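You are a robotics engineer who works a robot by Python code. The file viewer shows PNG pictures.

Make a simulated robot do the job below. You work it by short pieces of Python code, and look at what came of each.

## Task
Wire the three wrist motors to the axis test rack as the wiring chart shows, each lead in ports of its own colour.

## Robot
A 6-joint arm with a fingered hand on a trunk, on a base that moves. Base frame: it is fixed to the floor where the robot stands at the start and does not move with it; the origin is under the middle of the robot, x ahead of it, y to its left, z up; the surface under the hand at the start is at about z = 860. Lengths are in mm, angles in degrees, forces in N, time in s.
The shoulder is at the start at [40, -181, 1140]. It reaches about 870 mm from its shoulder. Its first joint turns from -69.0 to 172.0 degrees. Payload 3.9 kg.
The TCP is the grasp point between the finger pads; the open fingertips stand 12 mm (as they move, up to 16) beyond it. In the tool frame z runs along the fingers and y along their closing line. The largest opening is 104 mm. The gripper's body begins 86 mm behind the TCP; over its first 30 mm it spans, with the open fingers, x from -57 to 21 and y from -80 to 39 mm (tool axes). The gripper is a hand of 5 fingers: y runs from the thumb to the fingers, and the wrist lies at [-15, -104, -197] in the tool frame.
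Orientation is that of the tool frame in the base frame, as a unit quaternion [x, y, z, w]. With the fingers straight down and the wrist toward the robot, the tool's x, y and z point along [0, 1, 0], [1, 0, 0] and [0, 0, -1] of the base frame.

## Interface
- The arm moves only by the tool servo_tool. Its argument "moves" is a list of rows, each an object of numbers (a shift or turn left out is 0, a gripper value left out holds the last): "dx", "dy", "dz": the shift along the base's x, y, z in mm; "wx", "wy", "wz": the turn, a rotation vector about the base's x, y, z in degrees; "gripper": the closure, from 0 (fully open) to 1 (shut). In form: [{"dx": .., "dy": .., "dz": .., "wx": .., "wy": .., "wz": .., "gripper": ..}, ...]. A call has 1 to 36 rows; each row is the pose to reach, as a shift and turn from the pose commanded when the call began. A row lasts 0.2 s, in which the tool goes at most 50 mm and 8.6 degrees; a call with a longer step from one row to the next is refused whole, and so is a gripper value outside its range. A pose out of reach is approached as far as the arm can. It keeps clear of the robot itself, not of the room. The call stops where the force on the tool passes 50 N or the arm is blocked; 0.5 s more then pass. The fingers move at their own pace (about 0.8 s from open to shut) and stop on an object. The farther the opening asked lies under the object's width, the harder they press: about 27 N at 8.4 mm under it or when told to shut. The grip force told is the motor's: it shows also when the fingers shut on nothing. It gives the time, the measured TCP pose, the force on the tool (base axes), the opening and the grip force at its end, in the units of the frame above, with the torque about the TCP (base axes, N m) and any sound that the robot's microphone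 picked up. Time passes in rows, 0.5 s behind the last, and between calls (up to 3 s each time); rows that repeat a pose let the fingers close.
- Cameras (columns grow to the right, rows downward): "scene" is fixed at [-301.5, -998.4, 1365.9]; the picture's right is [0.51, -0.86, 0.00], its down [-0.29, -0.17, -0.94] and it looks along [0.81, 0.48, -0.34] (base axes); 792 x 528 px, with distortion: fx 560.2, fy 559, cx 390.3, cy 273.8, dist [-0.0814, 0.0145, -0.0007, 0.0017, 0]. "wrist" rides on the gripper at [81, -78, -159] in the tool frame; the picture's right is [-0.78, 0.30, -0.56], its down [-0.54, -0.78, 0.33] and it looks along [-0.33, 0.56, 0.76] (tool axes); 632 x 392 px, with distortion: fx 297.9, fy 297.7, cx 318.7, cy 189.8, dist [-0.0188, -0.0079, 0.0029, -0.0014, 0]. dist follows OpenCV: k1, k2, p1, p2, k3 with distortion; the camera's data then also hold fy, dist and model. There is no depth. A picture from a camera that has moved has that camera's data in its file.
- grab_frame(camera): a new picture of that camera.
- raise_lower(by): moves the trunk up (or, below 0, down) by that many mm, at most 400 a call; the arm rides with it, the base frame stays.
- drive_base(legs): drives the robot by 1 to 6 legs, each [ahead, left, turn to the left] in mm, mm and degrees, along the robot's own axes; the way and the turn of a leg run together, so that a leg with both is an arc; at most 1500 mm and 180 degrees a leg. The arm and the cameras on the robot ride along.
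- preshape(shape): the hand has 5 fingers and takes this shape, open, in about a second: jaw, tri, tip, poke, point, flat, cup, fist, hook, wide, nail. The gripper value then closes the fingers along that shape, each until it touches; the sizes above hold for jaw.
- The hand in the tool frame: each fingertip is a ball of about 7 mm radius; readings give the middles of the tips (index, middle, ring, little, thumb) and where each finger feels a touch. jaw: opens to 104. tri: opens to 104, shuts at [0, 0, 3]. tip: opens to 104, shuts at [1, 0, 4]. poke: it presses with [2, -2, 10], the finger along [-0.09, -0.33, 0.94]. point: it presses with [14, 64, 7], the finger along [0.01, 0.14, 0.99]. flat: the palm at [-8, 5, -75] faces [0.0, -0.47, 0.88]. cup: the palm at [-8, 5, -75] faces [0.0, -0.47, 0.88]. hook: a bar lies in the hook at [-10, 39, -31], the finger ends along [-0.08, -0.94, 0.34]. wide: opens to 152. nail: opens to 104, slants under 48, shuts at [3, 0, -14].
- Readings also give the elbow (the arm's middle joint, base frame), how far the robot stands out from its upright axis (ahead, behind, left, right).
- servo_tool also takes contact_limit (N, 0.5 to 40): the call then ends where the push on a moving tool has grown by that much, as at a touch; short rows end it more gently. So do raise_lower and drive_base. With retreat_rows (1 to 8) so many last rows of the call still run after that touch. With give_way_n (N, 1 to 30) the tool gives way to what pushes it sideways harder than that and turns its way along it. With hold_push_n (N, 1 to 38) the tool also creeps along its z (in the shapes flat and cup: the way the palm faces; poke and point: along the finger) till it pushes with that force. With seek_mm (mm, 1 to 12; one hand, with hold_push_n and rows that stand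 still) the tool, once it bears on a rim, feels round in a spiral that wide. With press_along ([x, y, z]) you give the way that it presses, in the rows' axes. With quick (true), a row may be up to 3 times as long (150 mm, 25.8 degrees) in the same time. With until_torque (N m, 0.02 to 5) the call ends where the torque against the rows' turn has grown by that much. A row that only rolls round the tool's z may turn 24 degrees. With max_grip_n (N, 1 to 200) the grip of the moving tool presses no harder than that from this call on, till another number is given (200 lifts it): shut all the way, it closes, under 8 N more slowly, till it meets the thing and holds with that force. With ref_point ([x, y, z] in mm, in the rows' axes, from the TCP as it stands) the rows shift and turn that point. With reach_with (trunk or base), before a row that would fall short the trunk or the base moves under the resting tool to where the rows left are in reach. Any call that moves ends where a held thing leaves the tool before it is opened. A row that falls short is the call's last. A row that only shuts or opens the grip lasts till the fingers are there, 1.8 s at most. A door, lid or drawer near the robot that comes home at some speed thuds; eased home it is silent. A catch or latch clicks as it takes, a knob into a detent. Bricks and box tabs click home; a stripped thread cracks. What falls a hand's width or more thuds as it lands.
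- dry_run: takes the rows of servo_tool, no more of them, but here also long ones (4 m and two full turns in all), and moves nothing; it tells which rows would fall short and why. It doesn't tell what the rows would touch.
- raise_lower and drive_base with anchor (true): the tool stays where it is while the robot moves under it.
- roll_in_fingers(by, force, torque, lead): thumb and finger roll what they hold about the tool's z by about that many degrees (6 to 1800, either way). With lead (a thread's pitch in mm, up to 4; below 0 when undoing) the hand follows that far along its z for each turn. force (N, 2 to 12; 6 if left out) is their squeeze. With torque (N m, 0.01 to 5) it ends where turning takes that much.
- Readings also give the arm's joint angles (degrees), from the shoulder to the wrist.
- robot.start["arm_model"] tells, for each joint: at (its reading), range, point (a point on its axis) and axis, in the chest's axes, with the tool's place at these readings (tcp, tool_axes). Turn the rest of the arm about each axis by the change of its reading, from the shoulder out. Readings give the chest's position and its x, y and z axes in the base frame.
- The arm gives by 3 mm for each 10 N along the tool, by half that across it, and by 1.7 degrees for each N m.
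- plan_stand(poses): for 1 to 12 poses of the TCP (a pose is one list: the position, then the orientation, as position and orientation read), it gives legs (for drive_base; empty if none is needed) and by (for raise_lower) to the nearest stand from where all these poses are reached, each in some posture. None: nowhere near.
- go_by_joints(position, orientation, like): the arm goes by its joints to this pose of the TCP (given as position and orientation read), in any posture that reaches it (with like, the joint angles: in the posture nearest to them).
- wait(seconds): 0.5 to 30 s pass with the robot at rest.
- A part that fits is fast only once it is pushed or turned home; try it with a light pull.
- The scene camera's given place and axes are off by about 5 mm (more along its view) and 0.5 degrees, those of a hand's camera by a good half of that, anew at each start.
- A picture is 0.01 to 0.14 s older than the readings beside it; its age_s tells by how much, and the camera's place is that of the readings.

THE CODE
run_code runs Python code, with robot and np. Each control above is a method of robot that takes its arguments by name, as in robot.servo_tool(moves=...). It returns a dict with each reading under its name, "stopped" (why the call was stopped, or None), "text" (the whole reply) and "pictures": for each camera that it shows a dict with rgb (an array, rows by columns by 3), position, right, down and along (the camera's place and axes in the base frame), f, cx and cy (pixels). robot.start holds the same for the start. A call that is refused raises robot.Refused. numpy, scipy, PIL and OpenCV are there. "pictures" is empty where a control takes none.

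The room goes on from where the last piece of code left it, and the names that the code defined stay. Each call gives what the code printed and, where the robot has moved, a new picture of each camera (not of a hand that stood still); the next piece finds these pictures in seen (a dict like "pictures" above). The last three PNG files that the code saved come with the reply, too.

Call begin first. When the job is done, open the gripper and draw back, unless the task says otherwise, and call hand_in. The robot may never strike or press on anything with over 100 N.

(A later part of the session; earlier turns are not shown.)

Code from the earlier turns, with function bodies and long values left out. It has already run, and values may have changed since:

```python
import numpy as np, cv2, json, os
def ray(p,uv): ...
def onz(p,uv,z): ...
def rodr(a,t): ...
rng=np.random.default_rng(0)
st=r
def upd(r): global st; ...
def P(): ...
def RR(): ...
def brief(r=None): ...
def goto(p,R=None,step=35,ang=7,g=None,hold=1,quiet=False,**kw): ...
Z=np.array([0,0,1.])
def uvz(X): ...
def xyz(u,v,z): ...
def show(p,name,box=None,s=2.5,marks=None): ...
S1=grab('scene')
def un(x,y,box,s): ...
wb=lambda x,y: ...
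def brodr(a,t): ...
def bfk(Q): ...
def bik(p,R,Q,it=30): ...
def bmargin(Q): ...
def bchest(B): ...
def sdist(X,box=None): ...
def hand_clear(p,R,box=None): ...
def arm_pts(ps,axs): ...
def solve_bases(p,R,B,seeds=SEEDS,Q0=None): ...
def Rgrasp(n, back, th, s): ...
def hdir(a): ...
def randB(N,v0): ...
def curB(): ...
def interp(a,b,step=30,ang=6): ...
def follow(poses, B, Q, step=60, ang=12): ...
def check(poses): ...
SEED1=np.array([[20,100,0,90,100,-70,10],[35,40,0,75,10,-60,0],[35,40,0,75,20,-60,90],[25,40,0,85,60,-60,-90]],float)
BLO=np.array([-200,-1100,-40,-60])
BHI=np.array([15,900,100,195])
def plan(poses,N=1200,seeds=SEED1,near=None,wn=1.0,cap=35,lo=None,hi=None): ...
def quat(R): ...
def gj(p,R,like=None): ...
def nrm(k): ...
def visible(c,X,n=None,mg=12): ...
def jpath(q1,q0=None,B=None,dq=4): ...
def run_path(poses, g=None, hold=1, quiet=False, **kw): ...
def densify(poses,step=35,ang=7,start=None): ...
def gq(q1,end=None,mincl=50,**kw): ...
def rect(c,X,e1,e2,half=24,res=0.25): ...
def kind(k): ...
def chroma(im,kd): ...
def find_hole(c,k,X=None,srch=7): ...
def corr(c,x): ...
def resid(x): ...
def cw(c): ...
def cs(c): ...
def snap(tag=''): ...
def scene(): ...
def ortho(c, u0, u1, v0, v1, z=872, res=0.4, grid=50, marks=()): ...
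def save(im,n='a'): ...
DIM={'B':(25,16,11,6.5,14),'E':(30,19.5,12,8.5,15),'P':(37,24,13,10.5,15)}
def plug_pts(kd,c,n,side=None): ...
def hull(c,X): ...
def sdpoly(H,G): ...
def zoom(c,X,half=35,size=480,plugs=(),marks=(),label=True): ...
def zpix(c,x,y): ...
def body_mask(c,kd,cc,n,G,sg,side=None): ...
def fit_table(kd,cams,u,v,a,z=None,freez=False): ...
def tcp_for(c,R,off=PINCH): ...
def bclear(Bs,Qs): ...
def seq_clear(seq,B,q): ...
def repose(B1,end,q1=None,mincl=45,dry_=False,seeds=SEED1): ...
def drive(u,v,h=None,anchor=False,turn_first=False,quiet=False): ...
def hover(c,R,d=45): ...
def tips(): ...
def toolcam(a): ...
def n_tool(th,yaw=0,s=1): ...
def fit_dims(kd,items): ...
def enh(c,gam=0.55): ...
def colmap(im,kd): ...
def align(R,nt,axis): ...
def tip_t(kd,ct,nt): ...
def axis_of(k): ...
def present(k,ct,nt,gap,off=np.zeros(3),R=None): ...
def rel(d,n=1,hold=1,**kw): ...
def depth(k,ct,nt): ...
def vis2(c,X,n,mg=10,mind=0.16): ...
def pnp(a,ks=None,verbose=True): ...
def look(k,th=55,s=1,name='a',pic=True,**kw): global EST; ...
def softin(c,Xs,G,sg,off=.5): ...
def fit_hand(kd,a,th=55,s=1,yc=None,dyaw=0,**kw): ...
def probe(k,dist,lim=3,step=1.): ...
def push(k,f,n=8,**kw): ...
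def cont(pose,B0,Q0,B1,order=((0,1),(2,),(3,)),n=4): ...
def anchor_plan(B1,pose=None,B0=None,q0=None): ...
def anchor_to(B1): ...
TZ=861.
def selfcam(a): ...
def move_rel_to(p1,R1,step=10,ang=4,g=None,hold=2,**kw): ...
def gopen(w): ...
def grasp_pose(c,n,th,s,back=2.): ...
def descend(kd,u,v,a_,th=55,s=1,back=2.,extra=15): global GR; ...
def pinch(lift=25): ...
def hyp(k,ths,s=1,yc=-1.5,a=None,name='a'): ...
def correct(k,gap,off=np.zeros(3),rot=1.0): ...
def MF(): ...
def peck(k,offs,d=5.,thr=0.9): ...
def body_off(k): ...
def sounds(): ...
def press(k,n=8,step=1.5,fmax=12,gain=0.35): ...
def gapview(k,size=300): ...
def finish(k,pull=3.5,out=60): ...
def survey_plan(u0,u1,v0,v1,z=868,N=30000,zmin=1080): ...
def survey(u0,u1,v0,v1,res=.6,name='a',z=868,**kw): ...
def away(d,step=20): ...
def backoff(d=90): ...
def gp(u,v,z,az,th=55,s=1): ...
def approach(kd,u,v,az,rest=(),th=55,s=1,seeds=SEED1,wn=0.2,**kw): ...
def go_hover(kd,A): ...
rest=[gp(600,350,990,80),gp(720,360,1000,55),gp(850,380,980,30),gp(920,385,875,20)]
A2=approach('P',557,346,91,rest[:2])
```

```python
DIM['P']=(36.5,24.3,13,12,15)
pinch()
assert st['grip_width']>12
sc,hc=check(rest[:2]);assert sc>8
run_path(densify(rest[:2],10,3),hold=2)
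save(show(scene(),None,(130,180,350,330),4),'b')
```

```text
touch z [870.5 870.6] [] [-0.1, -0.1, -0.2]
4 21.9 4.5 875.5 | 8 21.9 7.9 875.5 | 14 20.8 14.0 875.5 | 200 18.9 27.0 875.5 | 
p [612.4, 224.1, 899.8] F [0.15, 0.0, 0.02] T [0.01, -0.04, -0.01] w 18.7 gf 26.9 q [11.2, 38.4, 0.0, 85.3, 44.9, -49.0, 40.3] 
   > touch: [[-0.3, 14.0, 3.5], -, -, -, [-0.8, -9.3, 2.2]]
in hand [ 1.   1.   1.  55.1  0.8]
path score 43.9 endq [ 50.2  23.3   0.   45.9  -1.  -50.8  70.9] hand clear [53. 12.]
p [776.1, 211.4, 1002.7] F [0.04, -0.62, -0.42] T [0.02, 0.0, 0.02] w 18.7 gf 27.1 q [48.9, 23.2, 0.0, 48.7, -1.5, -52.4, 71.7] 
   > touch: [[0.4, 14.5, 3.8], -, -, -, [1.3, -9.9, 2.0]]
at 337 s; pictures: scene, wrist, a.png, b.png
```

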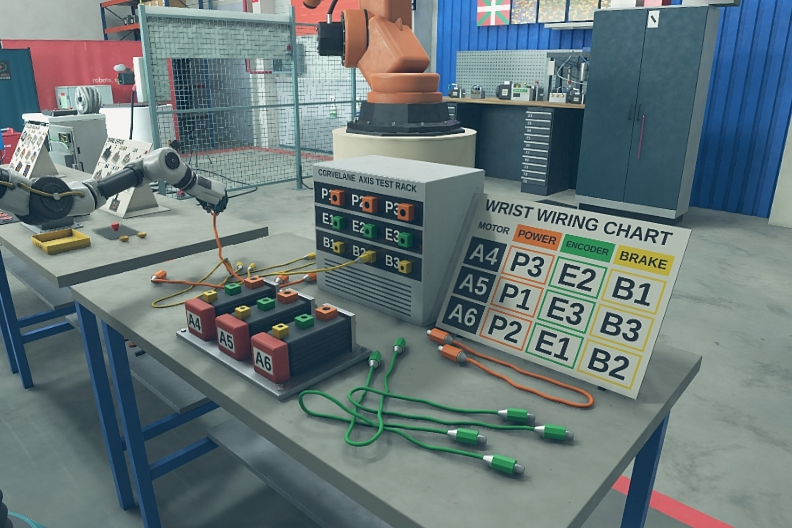

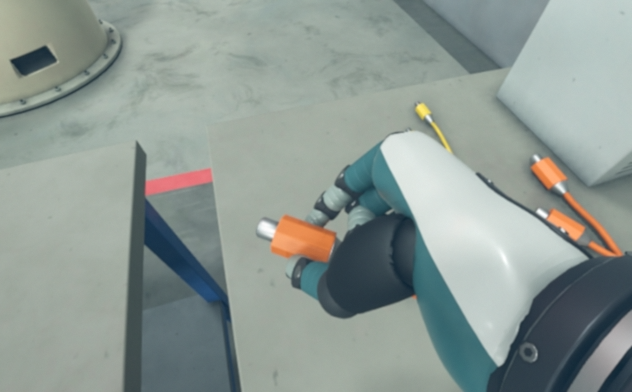

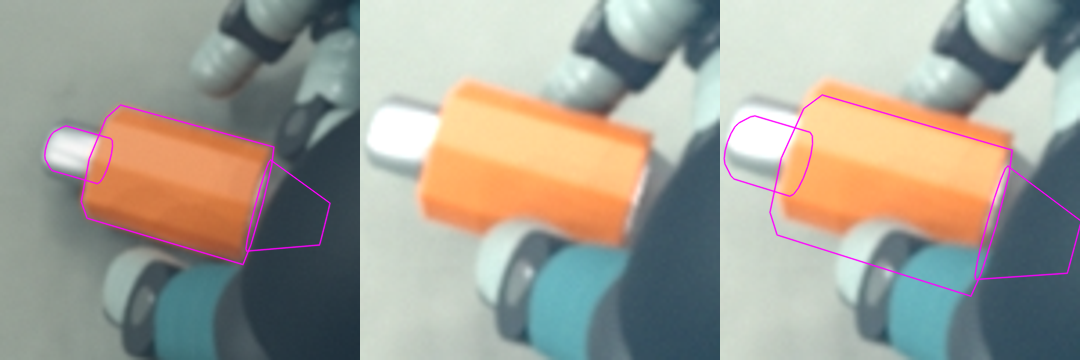

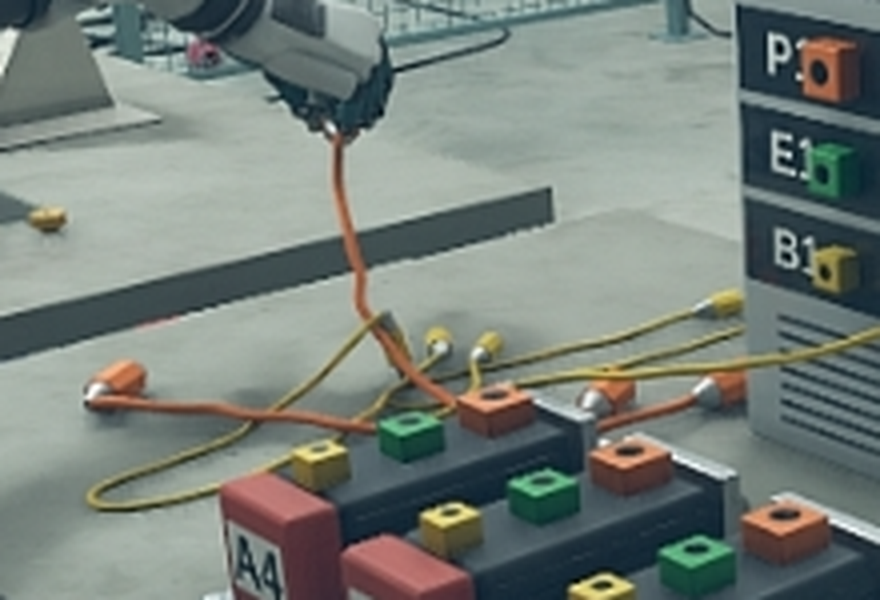

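```python
def carry(path,step=12,ang=3,minsc=10,extra=(),**kw):
    sc,hc=check(list(path)+list(extra))
    if sc<minsc:
        B,Q,sc=plan_cont(list(path)+list(extra),**kw);assert sc>6;anchor_to(B);sc,hc=check(path);assert sc>3
    return run_path(densify(path,step,ang),hold=2)
def plan_cont(poses,N=700,wn=0.3,cap=35,lo=None,hi=None):
    lo=BLO if lo is None else np.array(lo);hi=BHI if hi is None else np.array(hi)
    near=curB();q0=np.array(st['joint angles'],float);poses=[(P(),RR())]+list(poses)
    B=np.clip(near+rng.normal(size=(N,4))*[80,220,25,90],lo,hi)
    def ev(B):
        s0=np.full(len(B),99.);Q=np.tile(q0,(len(B),1))
        for t in(.2,.4,.6,.8,1):
            ok=np.where(s0>-20)[0]
            s,Qn=solve_bases(*poses[0],near+(B[ok]-near)*t,Q0=Q[ok]);s[np.abs(Qn-Q[ok]).max(1)>60]=-99;s0[ok]=np.minimum(s0[ok],s+(8 if t<1 else 0));Q[ok]=Qn
        sc,Qe=follow(poses,B,Q.copy());sc=np.minimum(sc,s0)
        return sc,np.minimum(sc,cap)+.1*sc-wn*np.linalg.norm((B-near)*[1/100,1/100,1/15,1/100],axis=1),Q,Qe
    sc,ob,Q,Qe=ev(B)
    for sig in(1,.4):
        top=np.argsort(-ob)[:8];B2=np.clip(B[np.repeat(top,25)]+rng.normal(size=(200,4))*np.array([40,70,10,50])*sig,lo,hi);B2[::25]=B[top];B=B2;sc,ob,Q,Qe=ev(B)
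    i=ob.argmax();print('stand',B[i],'score',round(sc[i],1),'q0',Q[i],'q1',Qe[i]);return B[i],Q[i],sc[i]
carry([gp(790,360,1070,40),gp(850,370,1060,30)],extra=[gp(910,385,880,20)])
save(show(scene(),None,(130,150,350,330),4),'b')
```

```text
path score -99.0 endq [0. 0. 0. 0. 0. 0. 0.] hand clear [23. 12.]
stand [-137.4  389.7   34.2  142.1] score -99.0 q0 [ 50.6  23.4   0.   48.8   0.  -53.3  70. ] q1 [0. 0. 0. 0. 0. 0. 0.]
Traceback (most recent call last):
  File "code74", line 22, in <module>
    carry([gp(790,360,1070,40),gp(850,370,1060,30)],extra=[gp(910,385,880,20)])
    ~~~~~^^^^^^^^^^^^^^^^^^^^^^^^^^^^^^^^^^^^^^^^^^^^^^^^^^^^^^^^^^^^^^^^^^^^^^
  File "code74", line 5, in carry
    B,Q,sc=plan_cont(list(path)+list(extra),**kw);assert sc>6;anchor_to(B);sc,hc=check(path);assert sc>3
                                                         ^^^^
AssertionError
at 337 s; pictures: none, as the robot has not moved
```

```python
for ps_ in([gp(760,360,1070,50)],[gp(790,360,1070,40),gp(850,370,1060,30)],[gp(780,360,1070,55),gp(850,385,880,45)]):
    plan_cont(ps_)
plan([gp(910,385,880,20)]);plan([gp(880,385,880,45)]);
```

```text
stand [-98.8 387.3  41.4 195. ] score 54.2 q0 [ 29.1  32.4   0.   66.4   4.3 -54.9  82.2] q1 [ 42.6  31.8   0.   58.3   0.2 -60.8  80.2]
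stand [ -8.1 535.   34.1 192.2] score 45.9 q0 [  1.7  50.2   0.   92.   19.3 -52.9  92.8] q1 [ 46.4  30.1   0.   49.7 -11.  -61.1  92.7]
stand [ 15.  456.4  36.7 150. ] score 39.4 q0 [  3.5  47.7   0.  104.6  13.8 -67.4  98.4] q1 [ 38.1  24.5   0.   42.  -11.3 -40.5  91.7]
stand [ 15.  444.6  48.2  19.8] score 41.4 q0 [ 49.   36.7   0.   47.  -16.2 -69.9 111.6] q1 [ 49.   36.7   0.   47.  -16.2 -69.9 111.6]
stand [ 15.  427.6  46.3  81.7] score 55.0 q0 [ 32.8  37.6   0.   57.    0.  -53.8  93.9] q1 [ 32.8  37.6   0.   57.    0.  -53.8  93.9]
at 337 s; pictures: none, as the robot has not moved
```

```python
carry([gp(790,360,1080,55)],extra=[gp(860,385,880,45)],N=1500)
save(show(scene(),None,(130,150,350,330),4),'b')
```

```text
path score -99.0 endq [0. 0. 0. 0. 0. 0. 0.] hand clear [23. 12.]
stand [ 15.  335.   49.5 155.1] score 36.0 q0 [ -0.6  48.8   0.  107.    7.1 -74.5 112. ] q1 [ 36.5  27.4   0.   39.8 -17.3 -44.  105.8]
anchor score 37.0 1 ((3,), (0, 1), (2,)) [ -0.6  48.8   0.  107.    7.1 -74.5 112. ]
base [ 14.5 338.7  50.1 157.8] drift [-2.3  2.6  0.9] q [-1.6, 49.0, 0.0, 108.6, 6.4, -75.9, 112.8] w 18.5
path score 34.1 endq [ 15.1  53.3   0.   97.1  16.5 -77.6 101. ] hand clear [153.  12.]
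p [842.8, 198.5, 1082.6] F [-0.18, 0.1, -0.64] T [0.0, 0.0, 0.0] w 18.5 gf 26.9 q [16.9, 51.1, 0.0, 97.8, 14.4, -79.8, 99.1] 
   > touch: [[1.3, 14.3, 4.1], -, -, -, [0.0, -9.8, 1.5]]
at 347 s; pictures: scene, wrist, b.png
```

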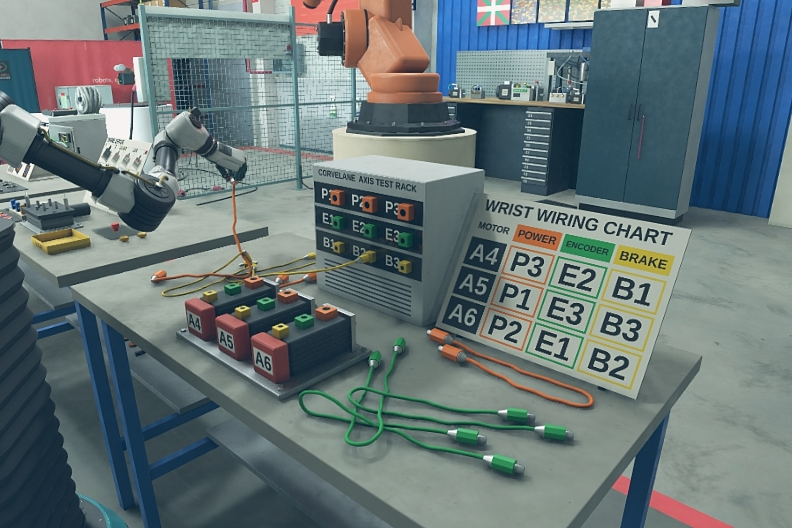

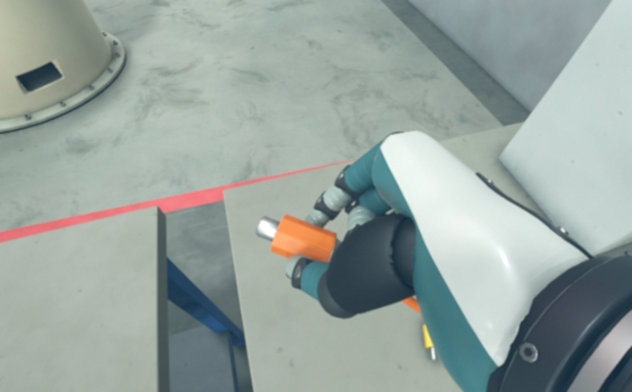

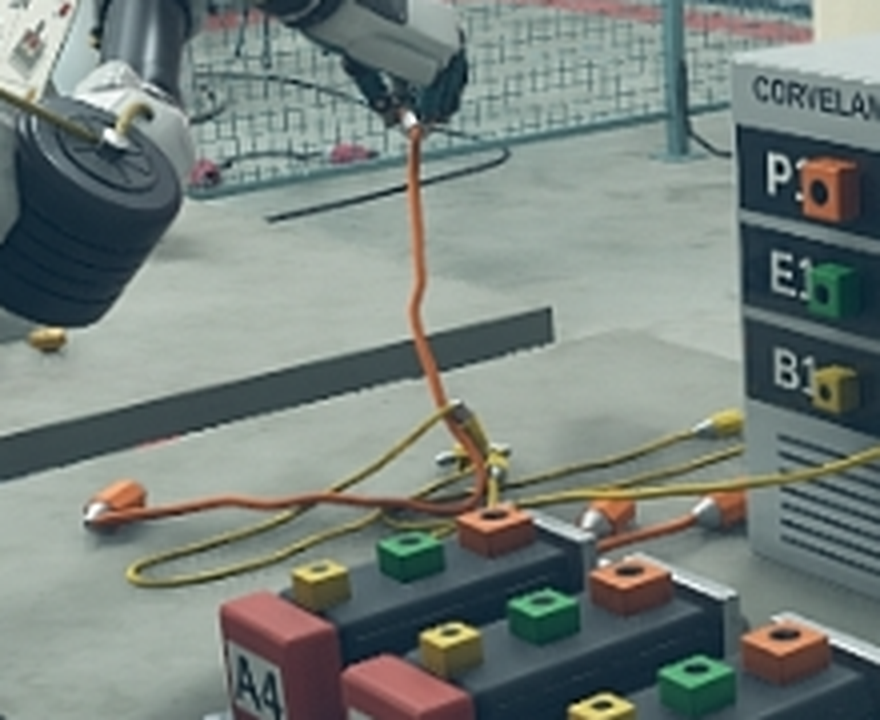

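```python
carry([gp(680,230,1140,60),gp(560,100,1130,65)],N=1500)
save(show(scene(),None,(130,150,350,330),4),'b')
```

```text
path score -99.0 endq [0. 0. 0. 0. 0. 0. 0.] hand clear [169.  14.]
stand [ -3.7 591.4   3.6 176.9] score 30.2 q0 [ 64.9   7.2   0.   37.2   7.3 -52.9  43.7] q1 [ 23.2  64.5   0.   85.2  74.2 -62.7  35.5]
anchor score 18.9 3 ((3,), (2,), (0, 1)) [ 64.9   7.2   0.   37.2   7.3 -52.9  43.7]
base [ -5.2 592.7   3.6 169.2] drift [ 1.9 -4.4  0.4] q [65.3, 7.0, 0.0, 38.4, 6.4, -54.8, 45.0] w 18.7
path score 29.2 endq [ 25.   64.2   0.   84.8  73.9 -64.2  35.3] hand clear [169.  14.]
p [565.8, -11.6, 1132.5] F [0.58, 0.25, -0.59] T [0.08, -0.06, 0.01] w 18.4 gf 26.6 q [22.9, 65.6, 0.0, 87.6, 74.2, -63.2, 37.6] 
   > touch: [[0.2, 14.2, 2.7], -, -, -, [-1.5, -10.0, 2.0]]
at 375 s; pictures: scene, wrist, b.png
```

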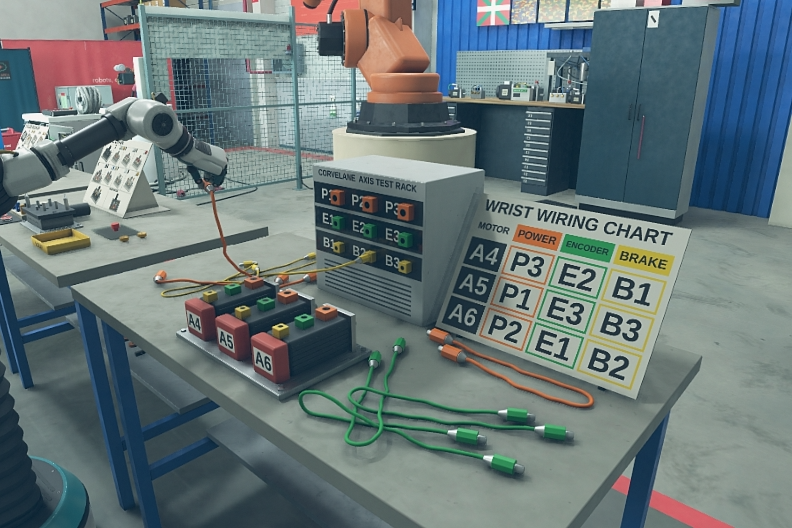

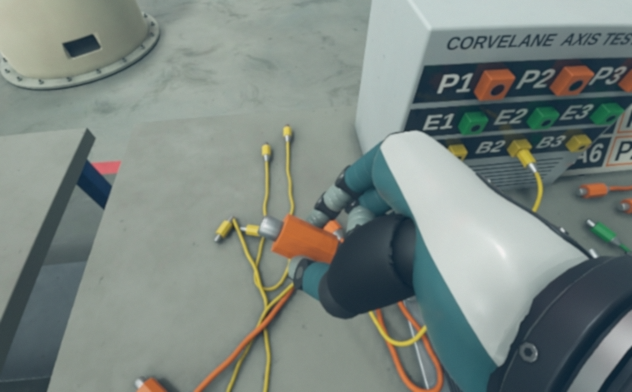

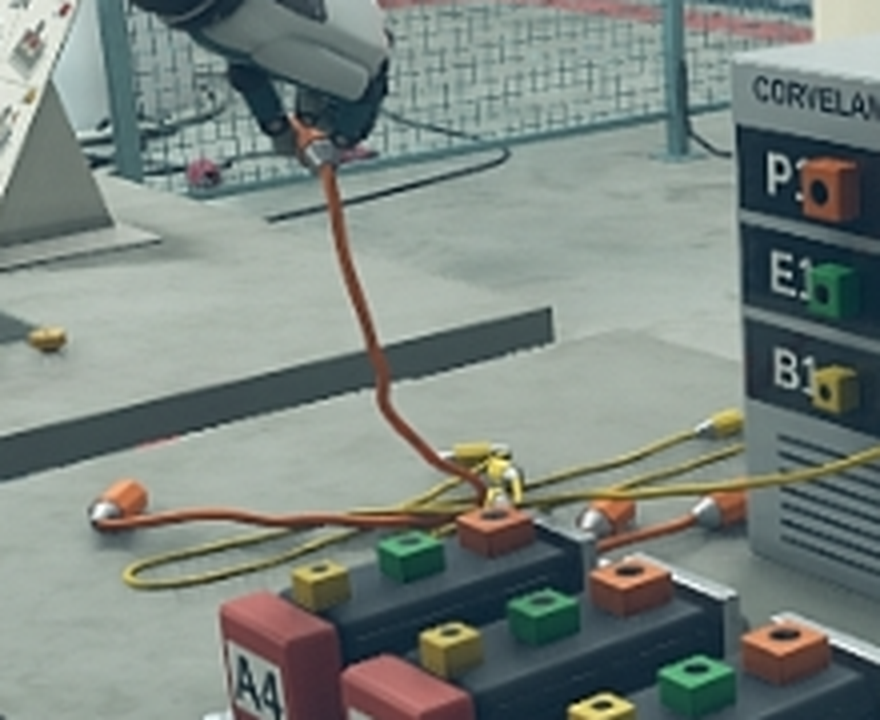

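```python
carry([gp(560,200,1230,65),gp(620,340,1260,60)],N=1500)
carry([gp(800,385,1180,45)],N=1500,extra=[gp(900,395,1050,35)])
save(show(scene(),None,(130,130,350,330),4),'b')
```

```text
path score 11.1 endq [  54.8   18.7    0.    99.4   22.3 -103.9   50.9] hand clear [191.   5.]
p [671.2, 210.0, 1263.2] F [-0.36, -0.04, -1.19] T [0.02, -0.04, 0.03] w 18.6 gf 26.9 q [55.4, 17.1, 0.0, 99.9, 19.9, -105.5, 50.2] 
   > touch: [[0.5, 14.0, 3.6], -, -, -, [0.2, -9.9, 2.1]]
path score -99.0 endq [0. 0. 0. 0. 0. 0. 0.] hand clear [193.  12.]
stand [ 11.8 683.4  26.7 -16.6] score 6.2 q0 [ 61.5  92.5   0.   96.7  78.4 -97.8  67.4] q1 [-45.7 140.8   0.   52.  121.3 -26.5  94.9]
anchor score -99.0 1 ((0, 1), (2,), (3,)) [0. 0. 0. 0. 0. 0. 0.]
Traceback (most recent call last):
  File "code78", line 3, in <module>
    carry([gp(800,385,1180,45)],N=1500,extra=[gp(900,395,1050,35)])
    ~~~~~^^^^^^^^^^^^^^^^^^^^^^^^^^^^^^^^^^^^^^^^^^^^^^^^^^^^^^^^^^
  File "code74", line 5, in carry
    B,Q,sc=plan_cont(list(path)+list(extra),**kw);assert sc>6;anchor_to(B);sc,hc=check(path);assert sc>3
                                                              ~~~~~~~~~^^^
  File "code54", line 27, in anchor_to
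    B1=np.array(B1,float);s,m,o,q=anchor_plan(B1);print('anchor score',round(s,1),m,o,q);assert s>3
                                                                                                ^^^
AssertionError
at 381 s; pictures: scene, wrist
```

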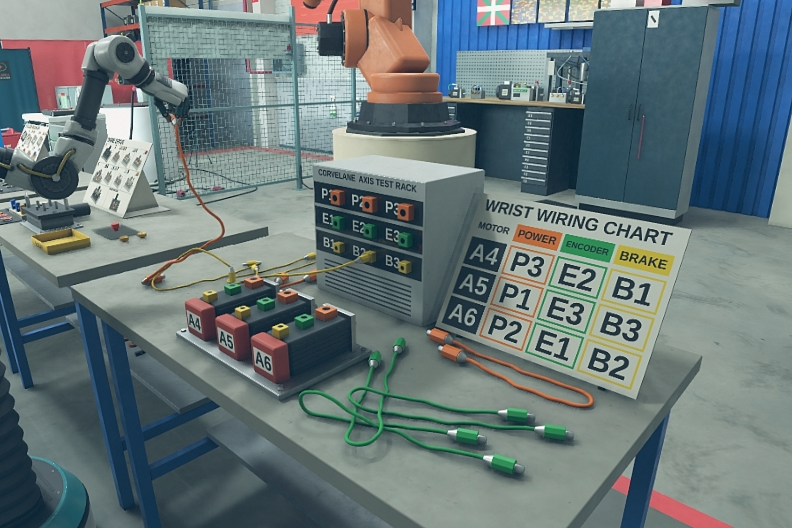

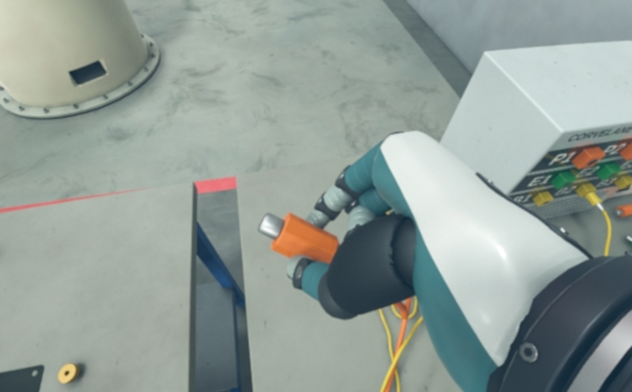

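```python
a=snap();save(np.hstack([show(scene(),None,(130,200,290,310),6),show(a,None,(340,282,460,392),6)]))
```

```text
at 382 s; pictures: a.png
```

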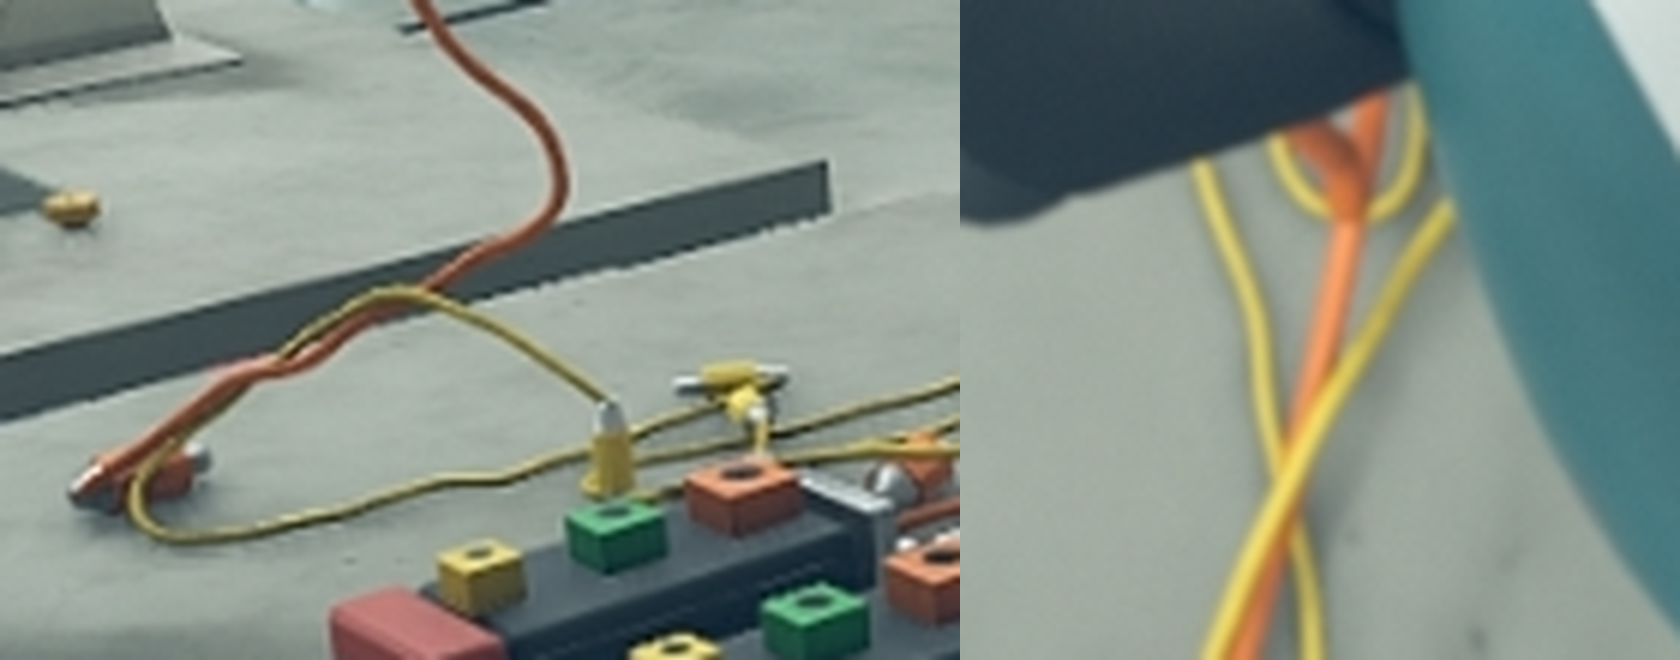

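```python
print(uvz(onz(cs(S1),un(140,485,(130,200),6),873)))
for th,az in((55,60),(35,60),(15,60),(15,80),(0,60)):
    print(th,az,end=' ');check([gp(560,330,1380,az,(55+th)/2),gp(540,330,1520,az,th)])
```

```text
[481.2 288.6 873. ]
55 60 path score -99.0 endq [0. 0. 0. 0. 0. 0. 0.] hand clear [346.  14.]
35 60 path score -99.0 endq [0. 0. 0. 0. 0. 0. 0.] hand clear [345.  14.]
15 60 path score 10.0 endq [ 68.8  41.3   0.  110.1  58.6 -91.6  91.5] hand clear [344.  14.]
15 80 path score 10.5 endq [ 73.6  44.1   0.   93.8  81.6 -89.   74.4] hand clear [342.  14.]
0 60 path score 10.5 endq [ 55.2  50.2   0.  116.5  60.5 -67.4 104.5] hand clear [343.  14.]
at 382 s; pictures: none, as the robot has not moved
```

```python
carry([gp(560,330,1380,60,35),gp(540,330,1520,60,15)],minsc=8)
save(show(scene(),None,(100,150,290,310),5))
```

```text
path score 10.0 endq [ 68.8  41.3   0.  110.1  58.6 -91.6  91.5] hand clear [344.  14.]
p [591.5, 216.8, 1521.3] F [-0.08, -0.14, -0.91] T [0.03, -0.02, 0.01] w 18.5 gf 27.1 q [69.5, 39.1, 0.0, 110.9, 56.7, -93.4, 91.8] 
   > touch: [[-0.5, 13.7, 3.4], -, -, -, [0.1, -9.4, 2.2]]
at 388 s; pictures: scene, wrist, a.png
```

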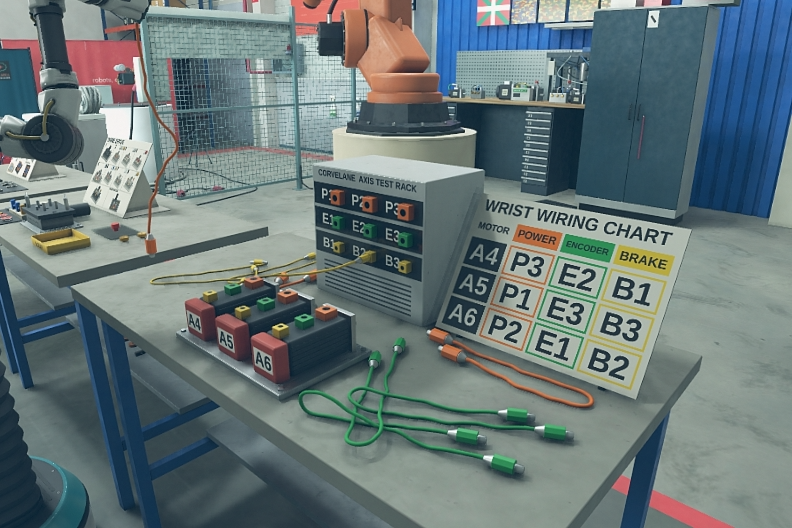

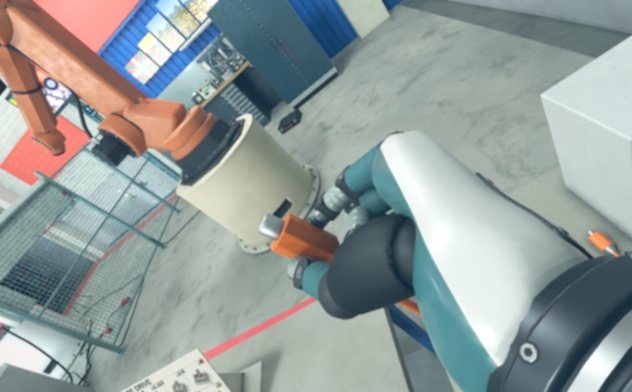

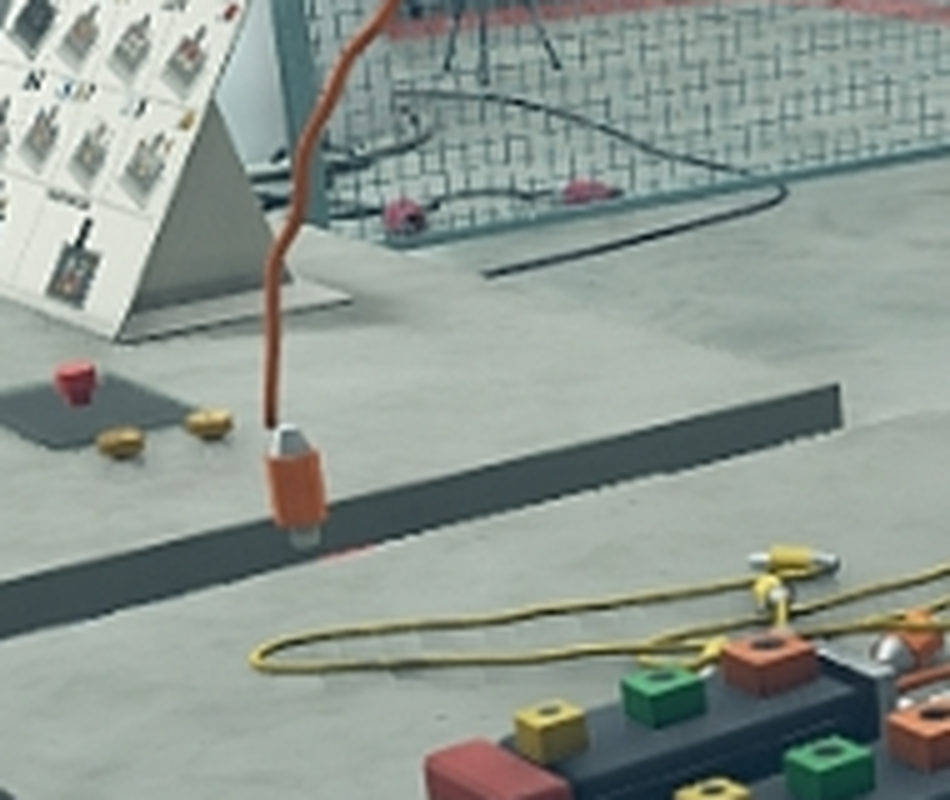

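```python
print(uvz(onz(cs(S1),(151,281),866)))
b=curB();drive(b[0]-90,b[1]+45,quiet=True);upd(robot.wait(seconds=3))
s_=scene();o,d=ray(s_,(0,0));print(uvz(P()))
save(show(s_,None,(60,150,290,330),4))
carry([gp(450,375,1440,60,22)],minsc=8,step=8)
save(show(scene(),None,(60,150,290,330),4),'b')
```

```text
[484. 307. 866.]
[ 448.5  373.7 1520.6]
path score 23.5 endq [ 54.8  49.6   0.  117.9  61.9 -85.3  91.7] hand clear [506.  14.]
p [510.1, 277.9, 1441.6] F [-0.18, 0.43, -1.23] T [0.05, -0.01, 0.0] w 18.5 gf 27.2 q [56.4, 46.1, 0.0, 117.9, 59.3, -88.5, 90.6] 
   > touch: [[0.3, 14.1, 2.6], -, -, -, [-1.1, -9.2, 2.3]]
at 400 s; pictures: scene, wrist, a.png, b.png
```

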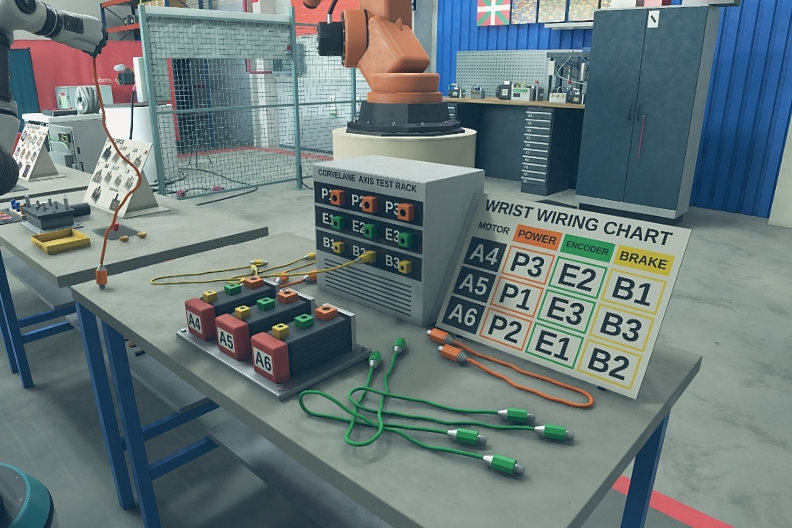

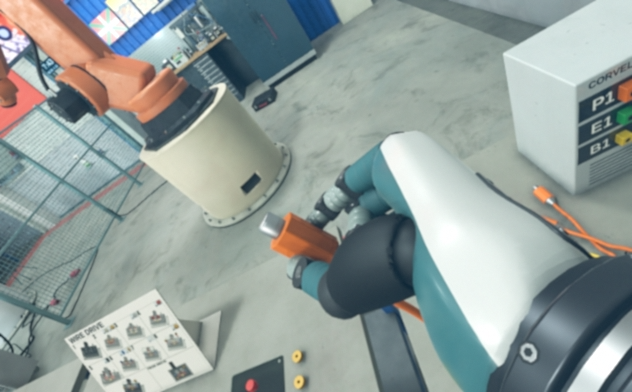

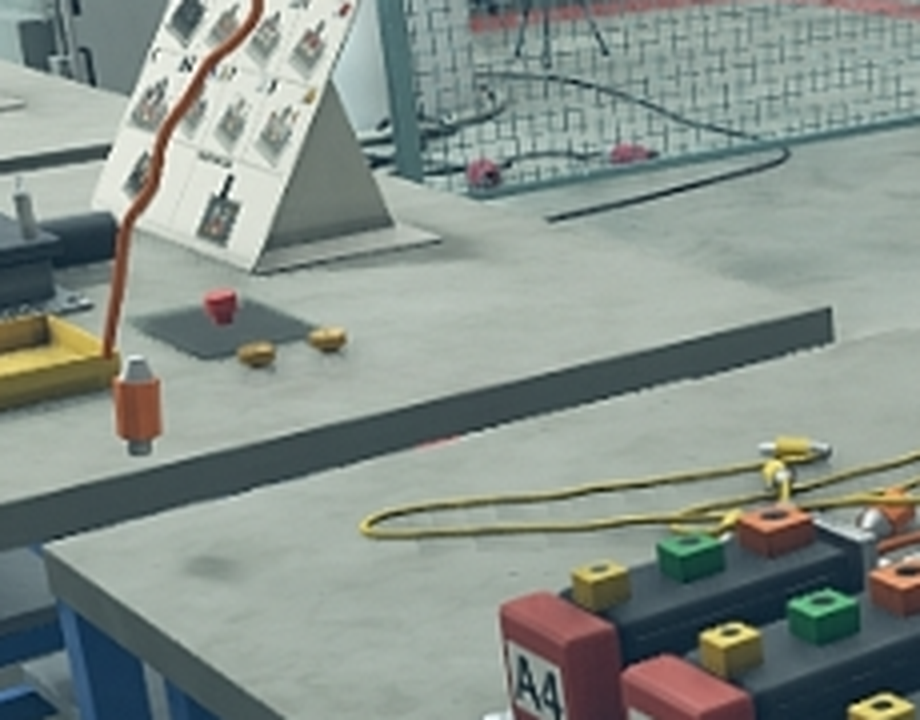

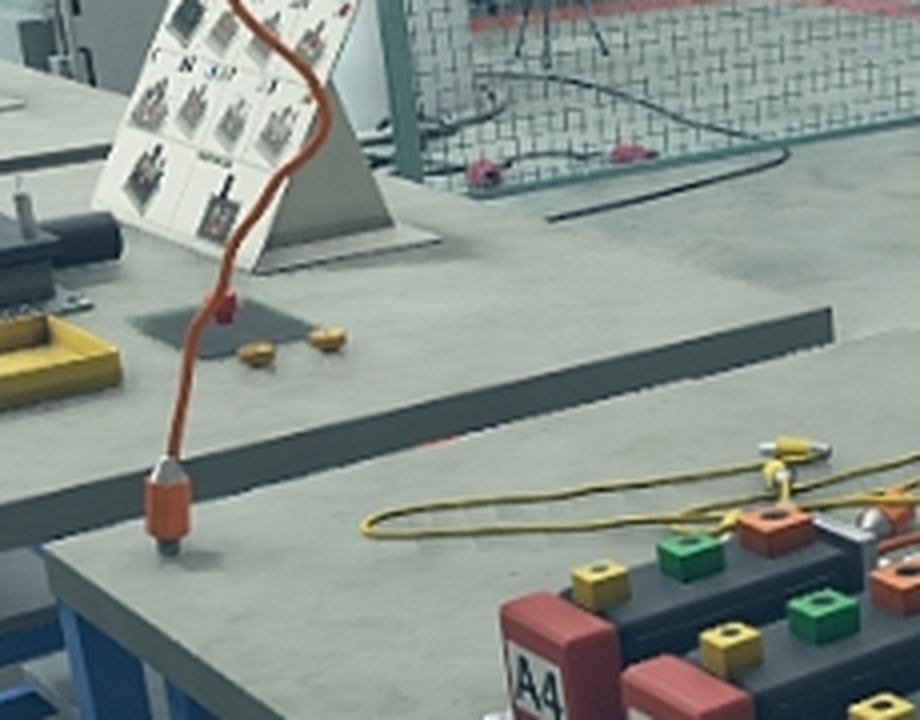

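```python
print(uvz(onz(cs(S1),(102,289),861)))
carry([gp(560,365,1400,60,28),gp(680,365,1260,60,40)],minsc=8,N=1500)
carry([gp(790,375,1080,55,50)],minsc=8,N=1500)
save(show(scene(),None,(60,150,340,330),4),'b')
```

```text
[376.8 358.3 861. ]
path score 24.7 endq [ 71.4  17.8   0.   55.2  29.2 -71.3  42.9] hand clear [327.  14.]
p [736.3, 222.3, 1260.7] F [0.37, 0.02, -1.04] T [0.02, 0.01, 0.02] w 17.8 gf 26.7 q [71.9, 16.9, 0.0, 54.5, 28.0, -71.1, 43.1] 
   > touch: [[0.5, 12.9, 3.8], -, -, -, [1.1, -11.2, 2.7]]
path score -99.0 endq [0. 0. 0. 0. 0. 0. 0.] hand clear [217.  12.]
stand [-14.1 640.4  16.  195. ] score 43.9 q0 [ 35.4  51.9   0.   96.8  49.4 -70.5  69.5] q1 [ 50.5  27.1   0.   52.7  23.7 -53.7  47.1]
anchor score 40.8 1 ((3,), (2,), (0, 1)) [ 35.4  51.9   0.   96.7  49.4 -70.5  69.5]
base [-14.9 642.5  15.9 193.6] drift [-0.5 -0.3  1.7] q [36.0, 52.1, 0.0, 98.0, 49.7, -71.7, 70.0] w 17.8
path score 43.5 endq [ 51.2  27.1   0.   51.9  23.9 -53.6  46.6] hand clear [217.  12.]
p [845.7, 212.5, 1082.0] F [0.11, 0.1, -0.46] T [-0.03, 0.02, -0.03] w 17.8 gf 27.1 q [49.4, 27.1, 0.0, 55.6, 22.8, -54.9, 48.5] 
   > touch: [[0.3, 13.5, 2.7], -, -, -, [-0.1, -10.3, 3.1]]
at 417 s; pictures: scene, wrist, b.png
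```

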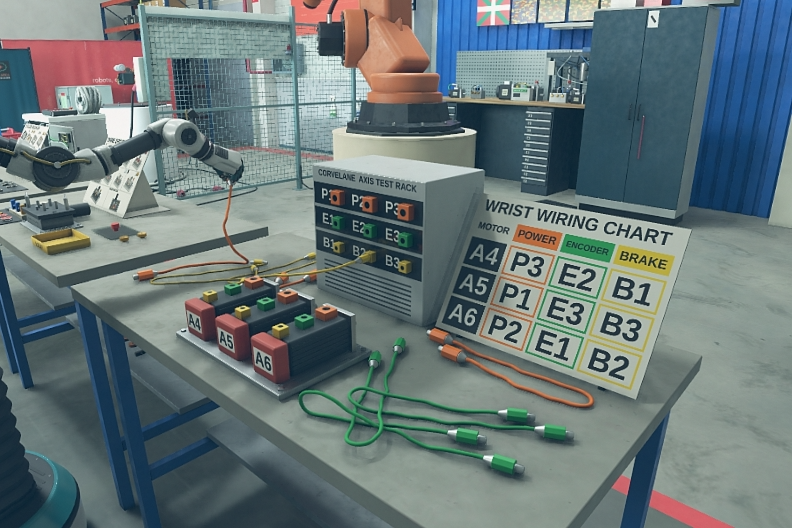

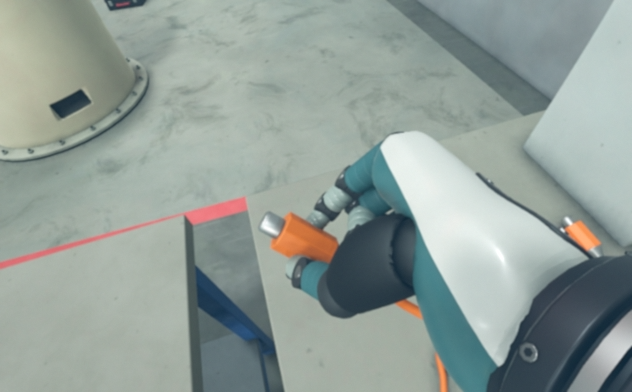

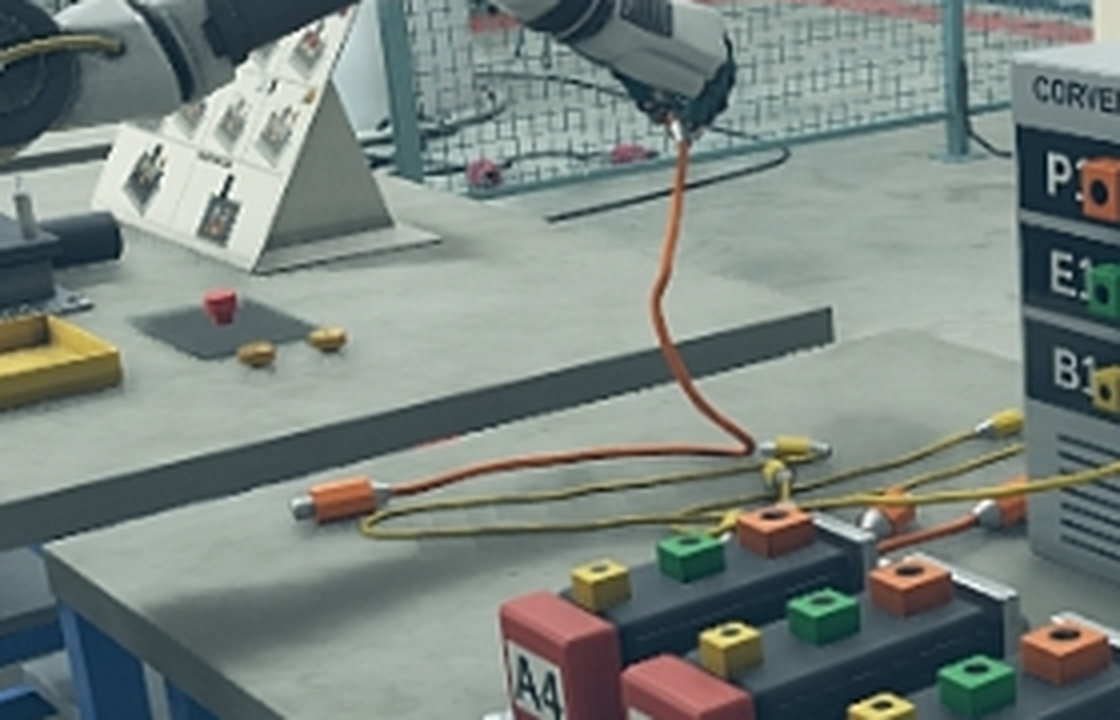

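```python
def setdown(kd):
    rel(-45*Z,22,contact_limit=3.5);brief();W=DIM[kd][1]
    upd(robot.servo_tool(moves=[{'gripper':gopen(w)} for w in(W-4,W+2,W+8,W+14,W+20,W+20)]));rel(40*Z,3);rel(70*Z,3)
carry([gp(870,385,960,42),gp(895,388,905,40)],minsc=8,N=1500,extra=[gp(895,388,872,40)])
setdown('P')
SV=survey(440,930,-20,400)
```

```text
path score -99.0 endq [0. 0. 0. 0. 0. 0. 0.] hand clear [15. 12.]
stand [ 15.  568.4  29.9  35.5] score 34.8 q0 [ 37.6  56.7   0.   94.6  36.  -77.7  78.6] q1 [ 54.6  29.    0.   40.5  -2.6 -48.7  77.7]
anchor score 34.8 1 ((0, 1), (2,), (3,)) [ 37.6  56.7   0.   94.6  36.  -77.7  78.6]
base [ 14.9 565.6  29.9  34.8] drift [-1.6  2.6  1.4] q [37.8, 57.1, 0.0, 96.1, 36.7, -79.2, 79.1] w 17.8
path score 35.1 endq [ 55.4  29.7   0.   45.7  -1.6 -54.4  76.5] hand clear [48. 12.]
p [951.6, 207.2, 906.0] F [-0.03, -0.1, -0.24] T [-0.02, 0.0, -0.01] w 18.3 gf 26.7 q [53.9, 30.2, 0.0, 48.7, -1.0, -56.2, 76.5] 
   > touch: [[-0.3, 13.5, 2.7], -, -, -, [-0.2, -10.2, 2.5]]
p [951.9, 205.7, 879.5] F [-0.5, 0.8, 0.9] T [0.0, 0.04, -0.02] w 18.2 gf 27.6 q [53.5, 29.4, 0.0, 44.1, -2.2, -51.3, 77.5] STOP:stopped in row 17: the force on the tool changed by as much as was asked; the commanded pose now lies on the row's line, as far along as the tool got
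   > touch: [[0.4, 14.1, 2.9], -, -, -, [-0.3, -9.9, 2.4]]
   > stopped in row 17: the force on the tool changed by as much as was asked; the commanded pose now lies on the row's line, as far along as the tool got
survey [ -11.   648.    25.4   34.3  121.9   45.2    0.    16.4  -24.8 -102.1   -2.9] [ 621.8  176.7 1239.6] 1.0
repose clear 66 ['J', 'D', 'H']
  q err 3.3
p [643.2, 54.7, 1240.0] F [0.08, 0.37, 0.31] T [0.01, -0.02, -0.03] w 45.2 gf 0.0 q [117.6, 45.4, 0.0, 24.6, -22.3, -106.7, -4.2] 
base [-12.1 655.7  25.2  32.7]
at 446 s; pictures: scene, wrist, a.png
```

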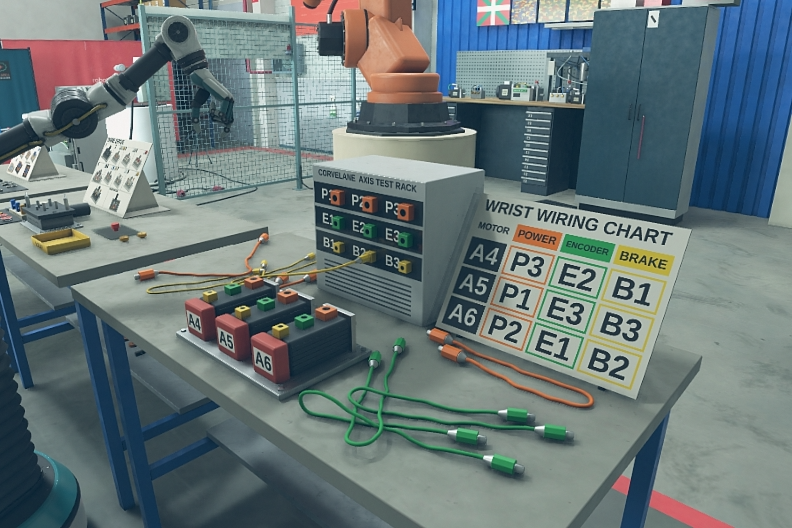

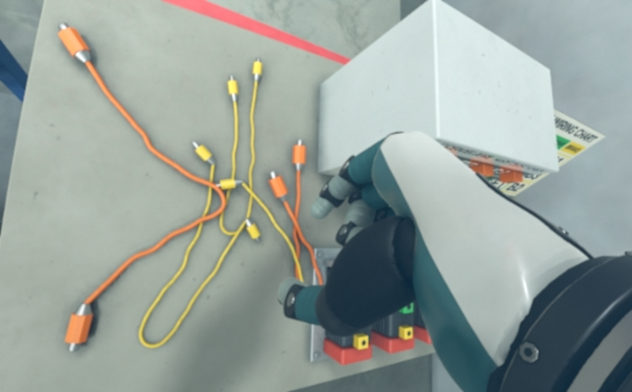

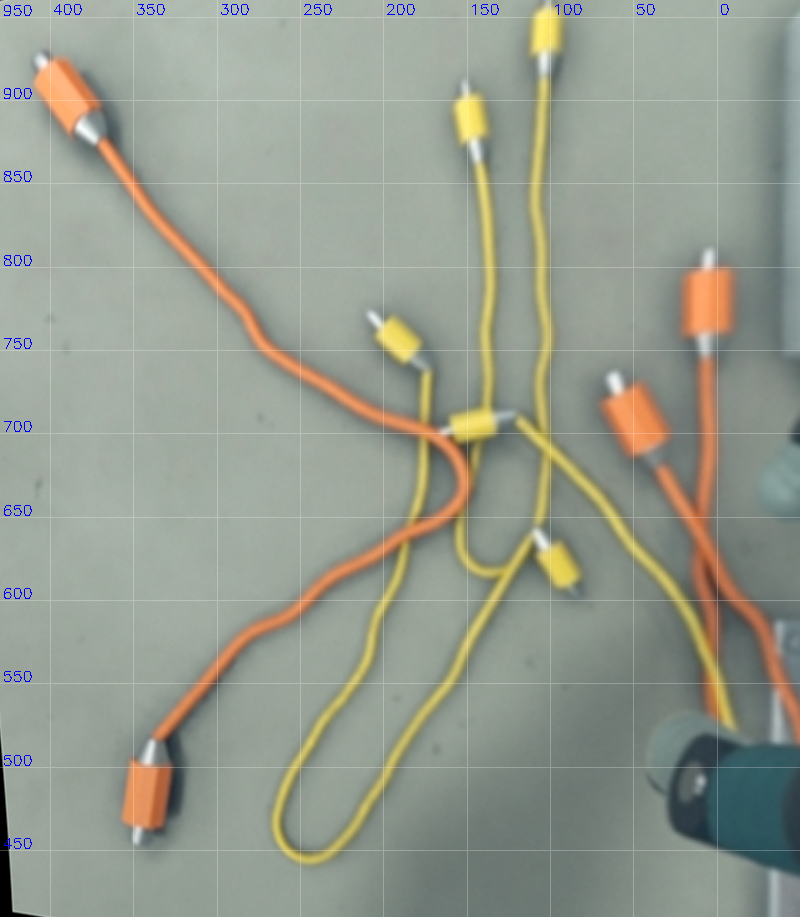

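```python
print(fit_table('B',[SV],940,103,0)[0])
rest=[gp(900,110,960,0,50),gp(720,110,1020,0,50)]
A=approach('B',940,103,0,rest,th=50,N=2500)
A5=approach('B',888,148,10,rest,th=50,N=2500)
```

```text
[938.  102.8  -1.8 869.1]
hand clear [ 6. 12.]
stand [-12.1 655.7  25.2  32.7] score -99.0 q0 [0. 0. 0. 0. 0. 0. 0.] q1 [0. 0. 0. 0. 0. 0. 0.]
hand clear [ 6. 12.]
stand [ 14.  364.   37.9  92.7] score 11.0 q0 [ 50.2  37.    0.   49.6 -17.9 -71.4 110.6] q1 [   3.3   62.5    0.   105.5   10.8 -104.   144.8]
at 446 s; pictures: none, as the robot has not moved
```

```python
A=approach('B',938,103,-2,[],th=50,N=2500)
A5=approach('B',888,148,10,[],th=50,N=2500)
```

```text
hand clear [ 6. 12.]
stand [ 12.4 419.1  50.3 -60. ] score 16.6 q0 [-22.9 110.6   0.   46.8  74.5 -59.9 135.7] q1 [-32.8 107.    0.   51.1  71.4 -53.  147.5]
hand clear [ 6. 12.]
stand [ 15.  420.2  37.5  35.2] score 38.8 q0 [ 52.5  45.3   0.   56.3  -9.  -76.2 103.9] q1 [ 44.2  43.2   0.   52.   -9.8 -67.1 111.7]
at 446 s; pictures: none, as the robot has not moved
```

```python
b=curB();drive(-160,b[1]-60,quiet=True)
def trk():
    b=curB();x,y,h=st['robot x, y, heading'];Rh=rodr(Z,np.radians(h));d=Rh.T@(np.array(st['chest position'])-[x,y,0]);ax=Rh.T@np.array(st['chest axes'][0])
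    print(st['trunk travel left (down, up)'],d,round(float(-np.arcsin(ax[2])),3),st['stands out'],uvz(P()))
trk()
for i in range(3):
    upd(robot.raise_lower(by=-65.));trk()
    if st['stopped']:brief();break
```

```text
[-280.0, 177.0] [  -5.3   -8.6 1176. ] 0.085 [438.0, 321.0, 284.0, 769.0] [ 474.9  117.1 1239.3]
[-215.0, 242.0] [  13.7   -7.  1108.2] 0.156 [438.0, 320.0, 284.0, 769.0] [ 471.7  116.9 1175.6]
[-150.0, 307.0] [  37.1   -7.7 1043.1] 0.242 [438.0, 320.0, 284.0, 769.0] [ 472.4  116.1 1111.3]
[-85.0, 372.0] [ 65.   -6.2 968.1] 0.355 [464.0, 320.0, 284.0, 770.0] [ 484.9  121.5 1025.5]
at 452 s; pictures: scene, wrist
```

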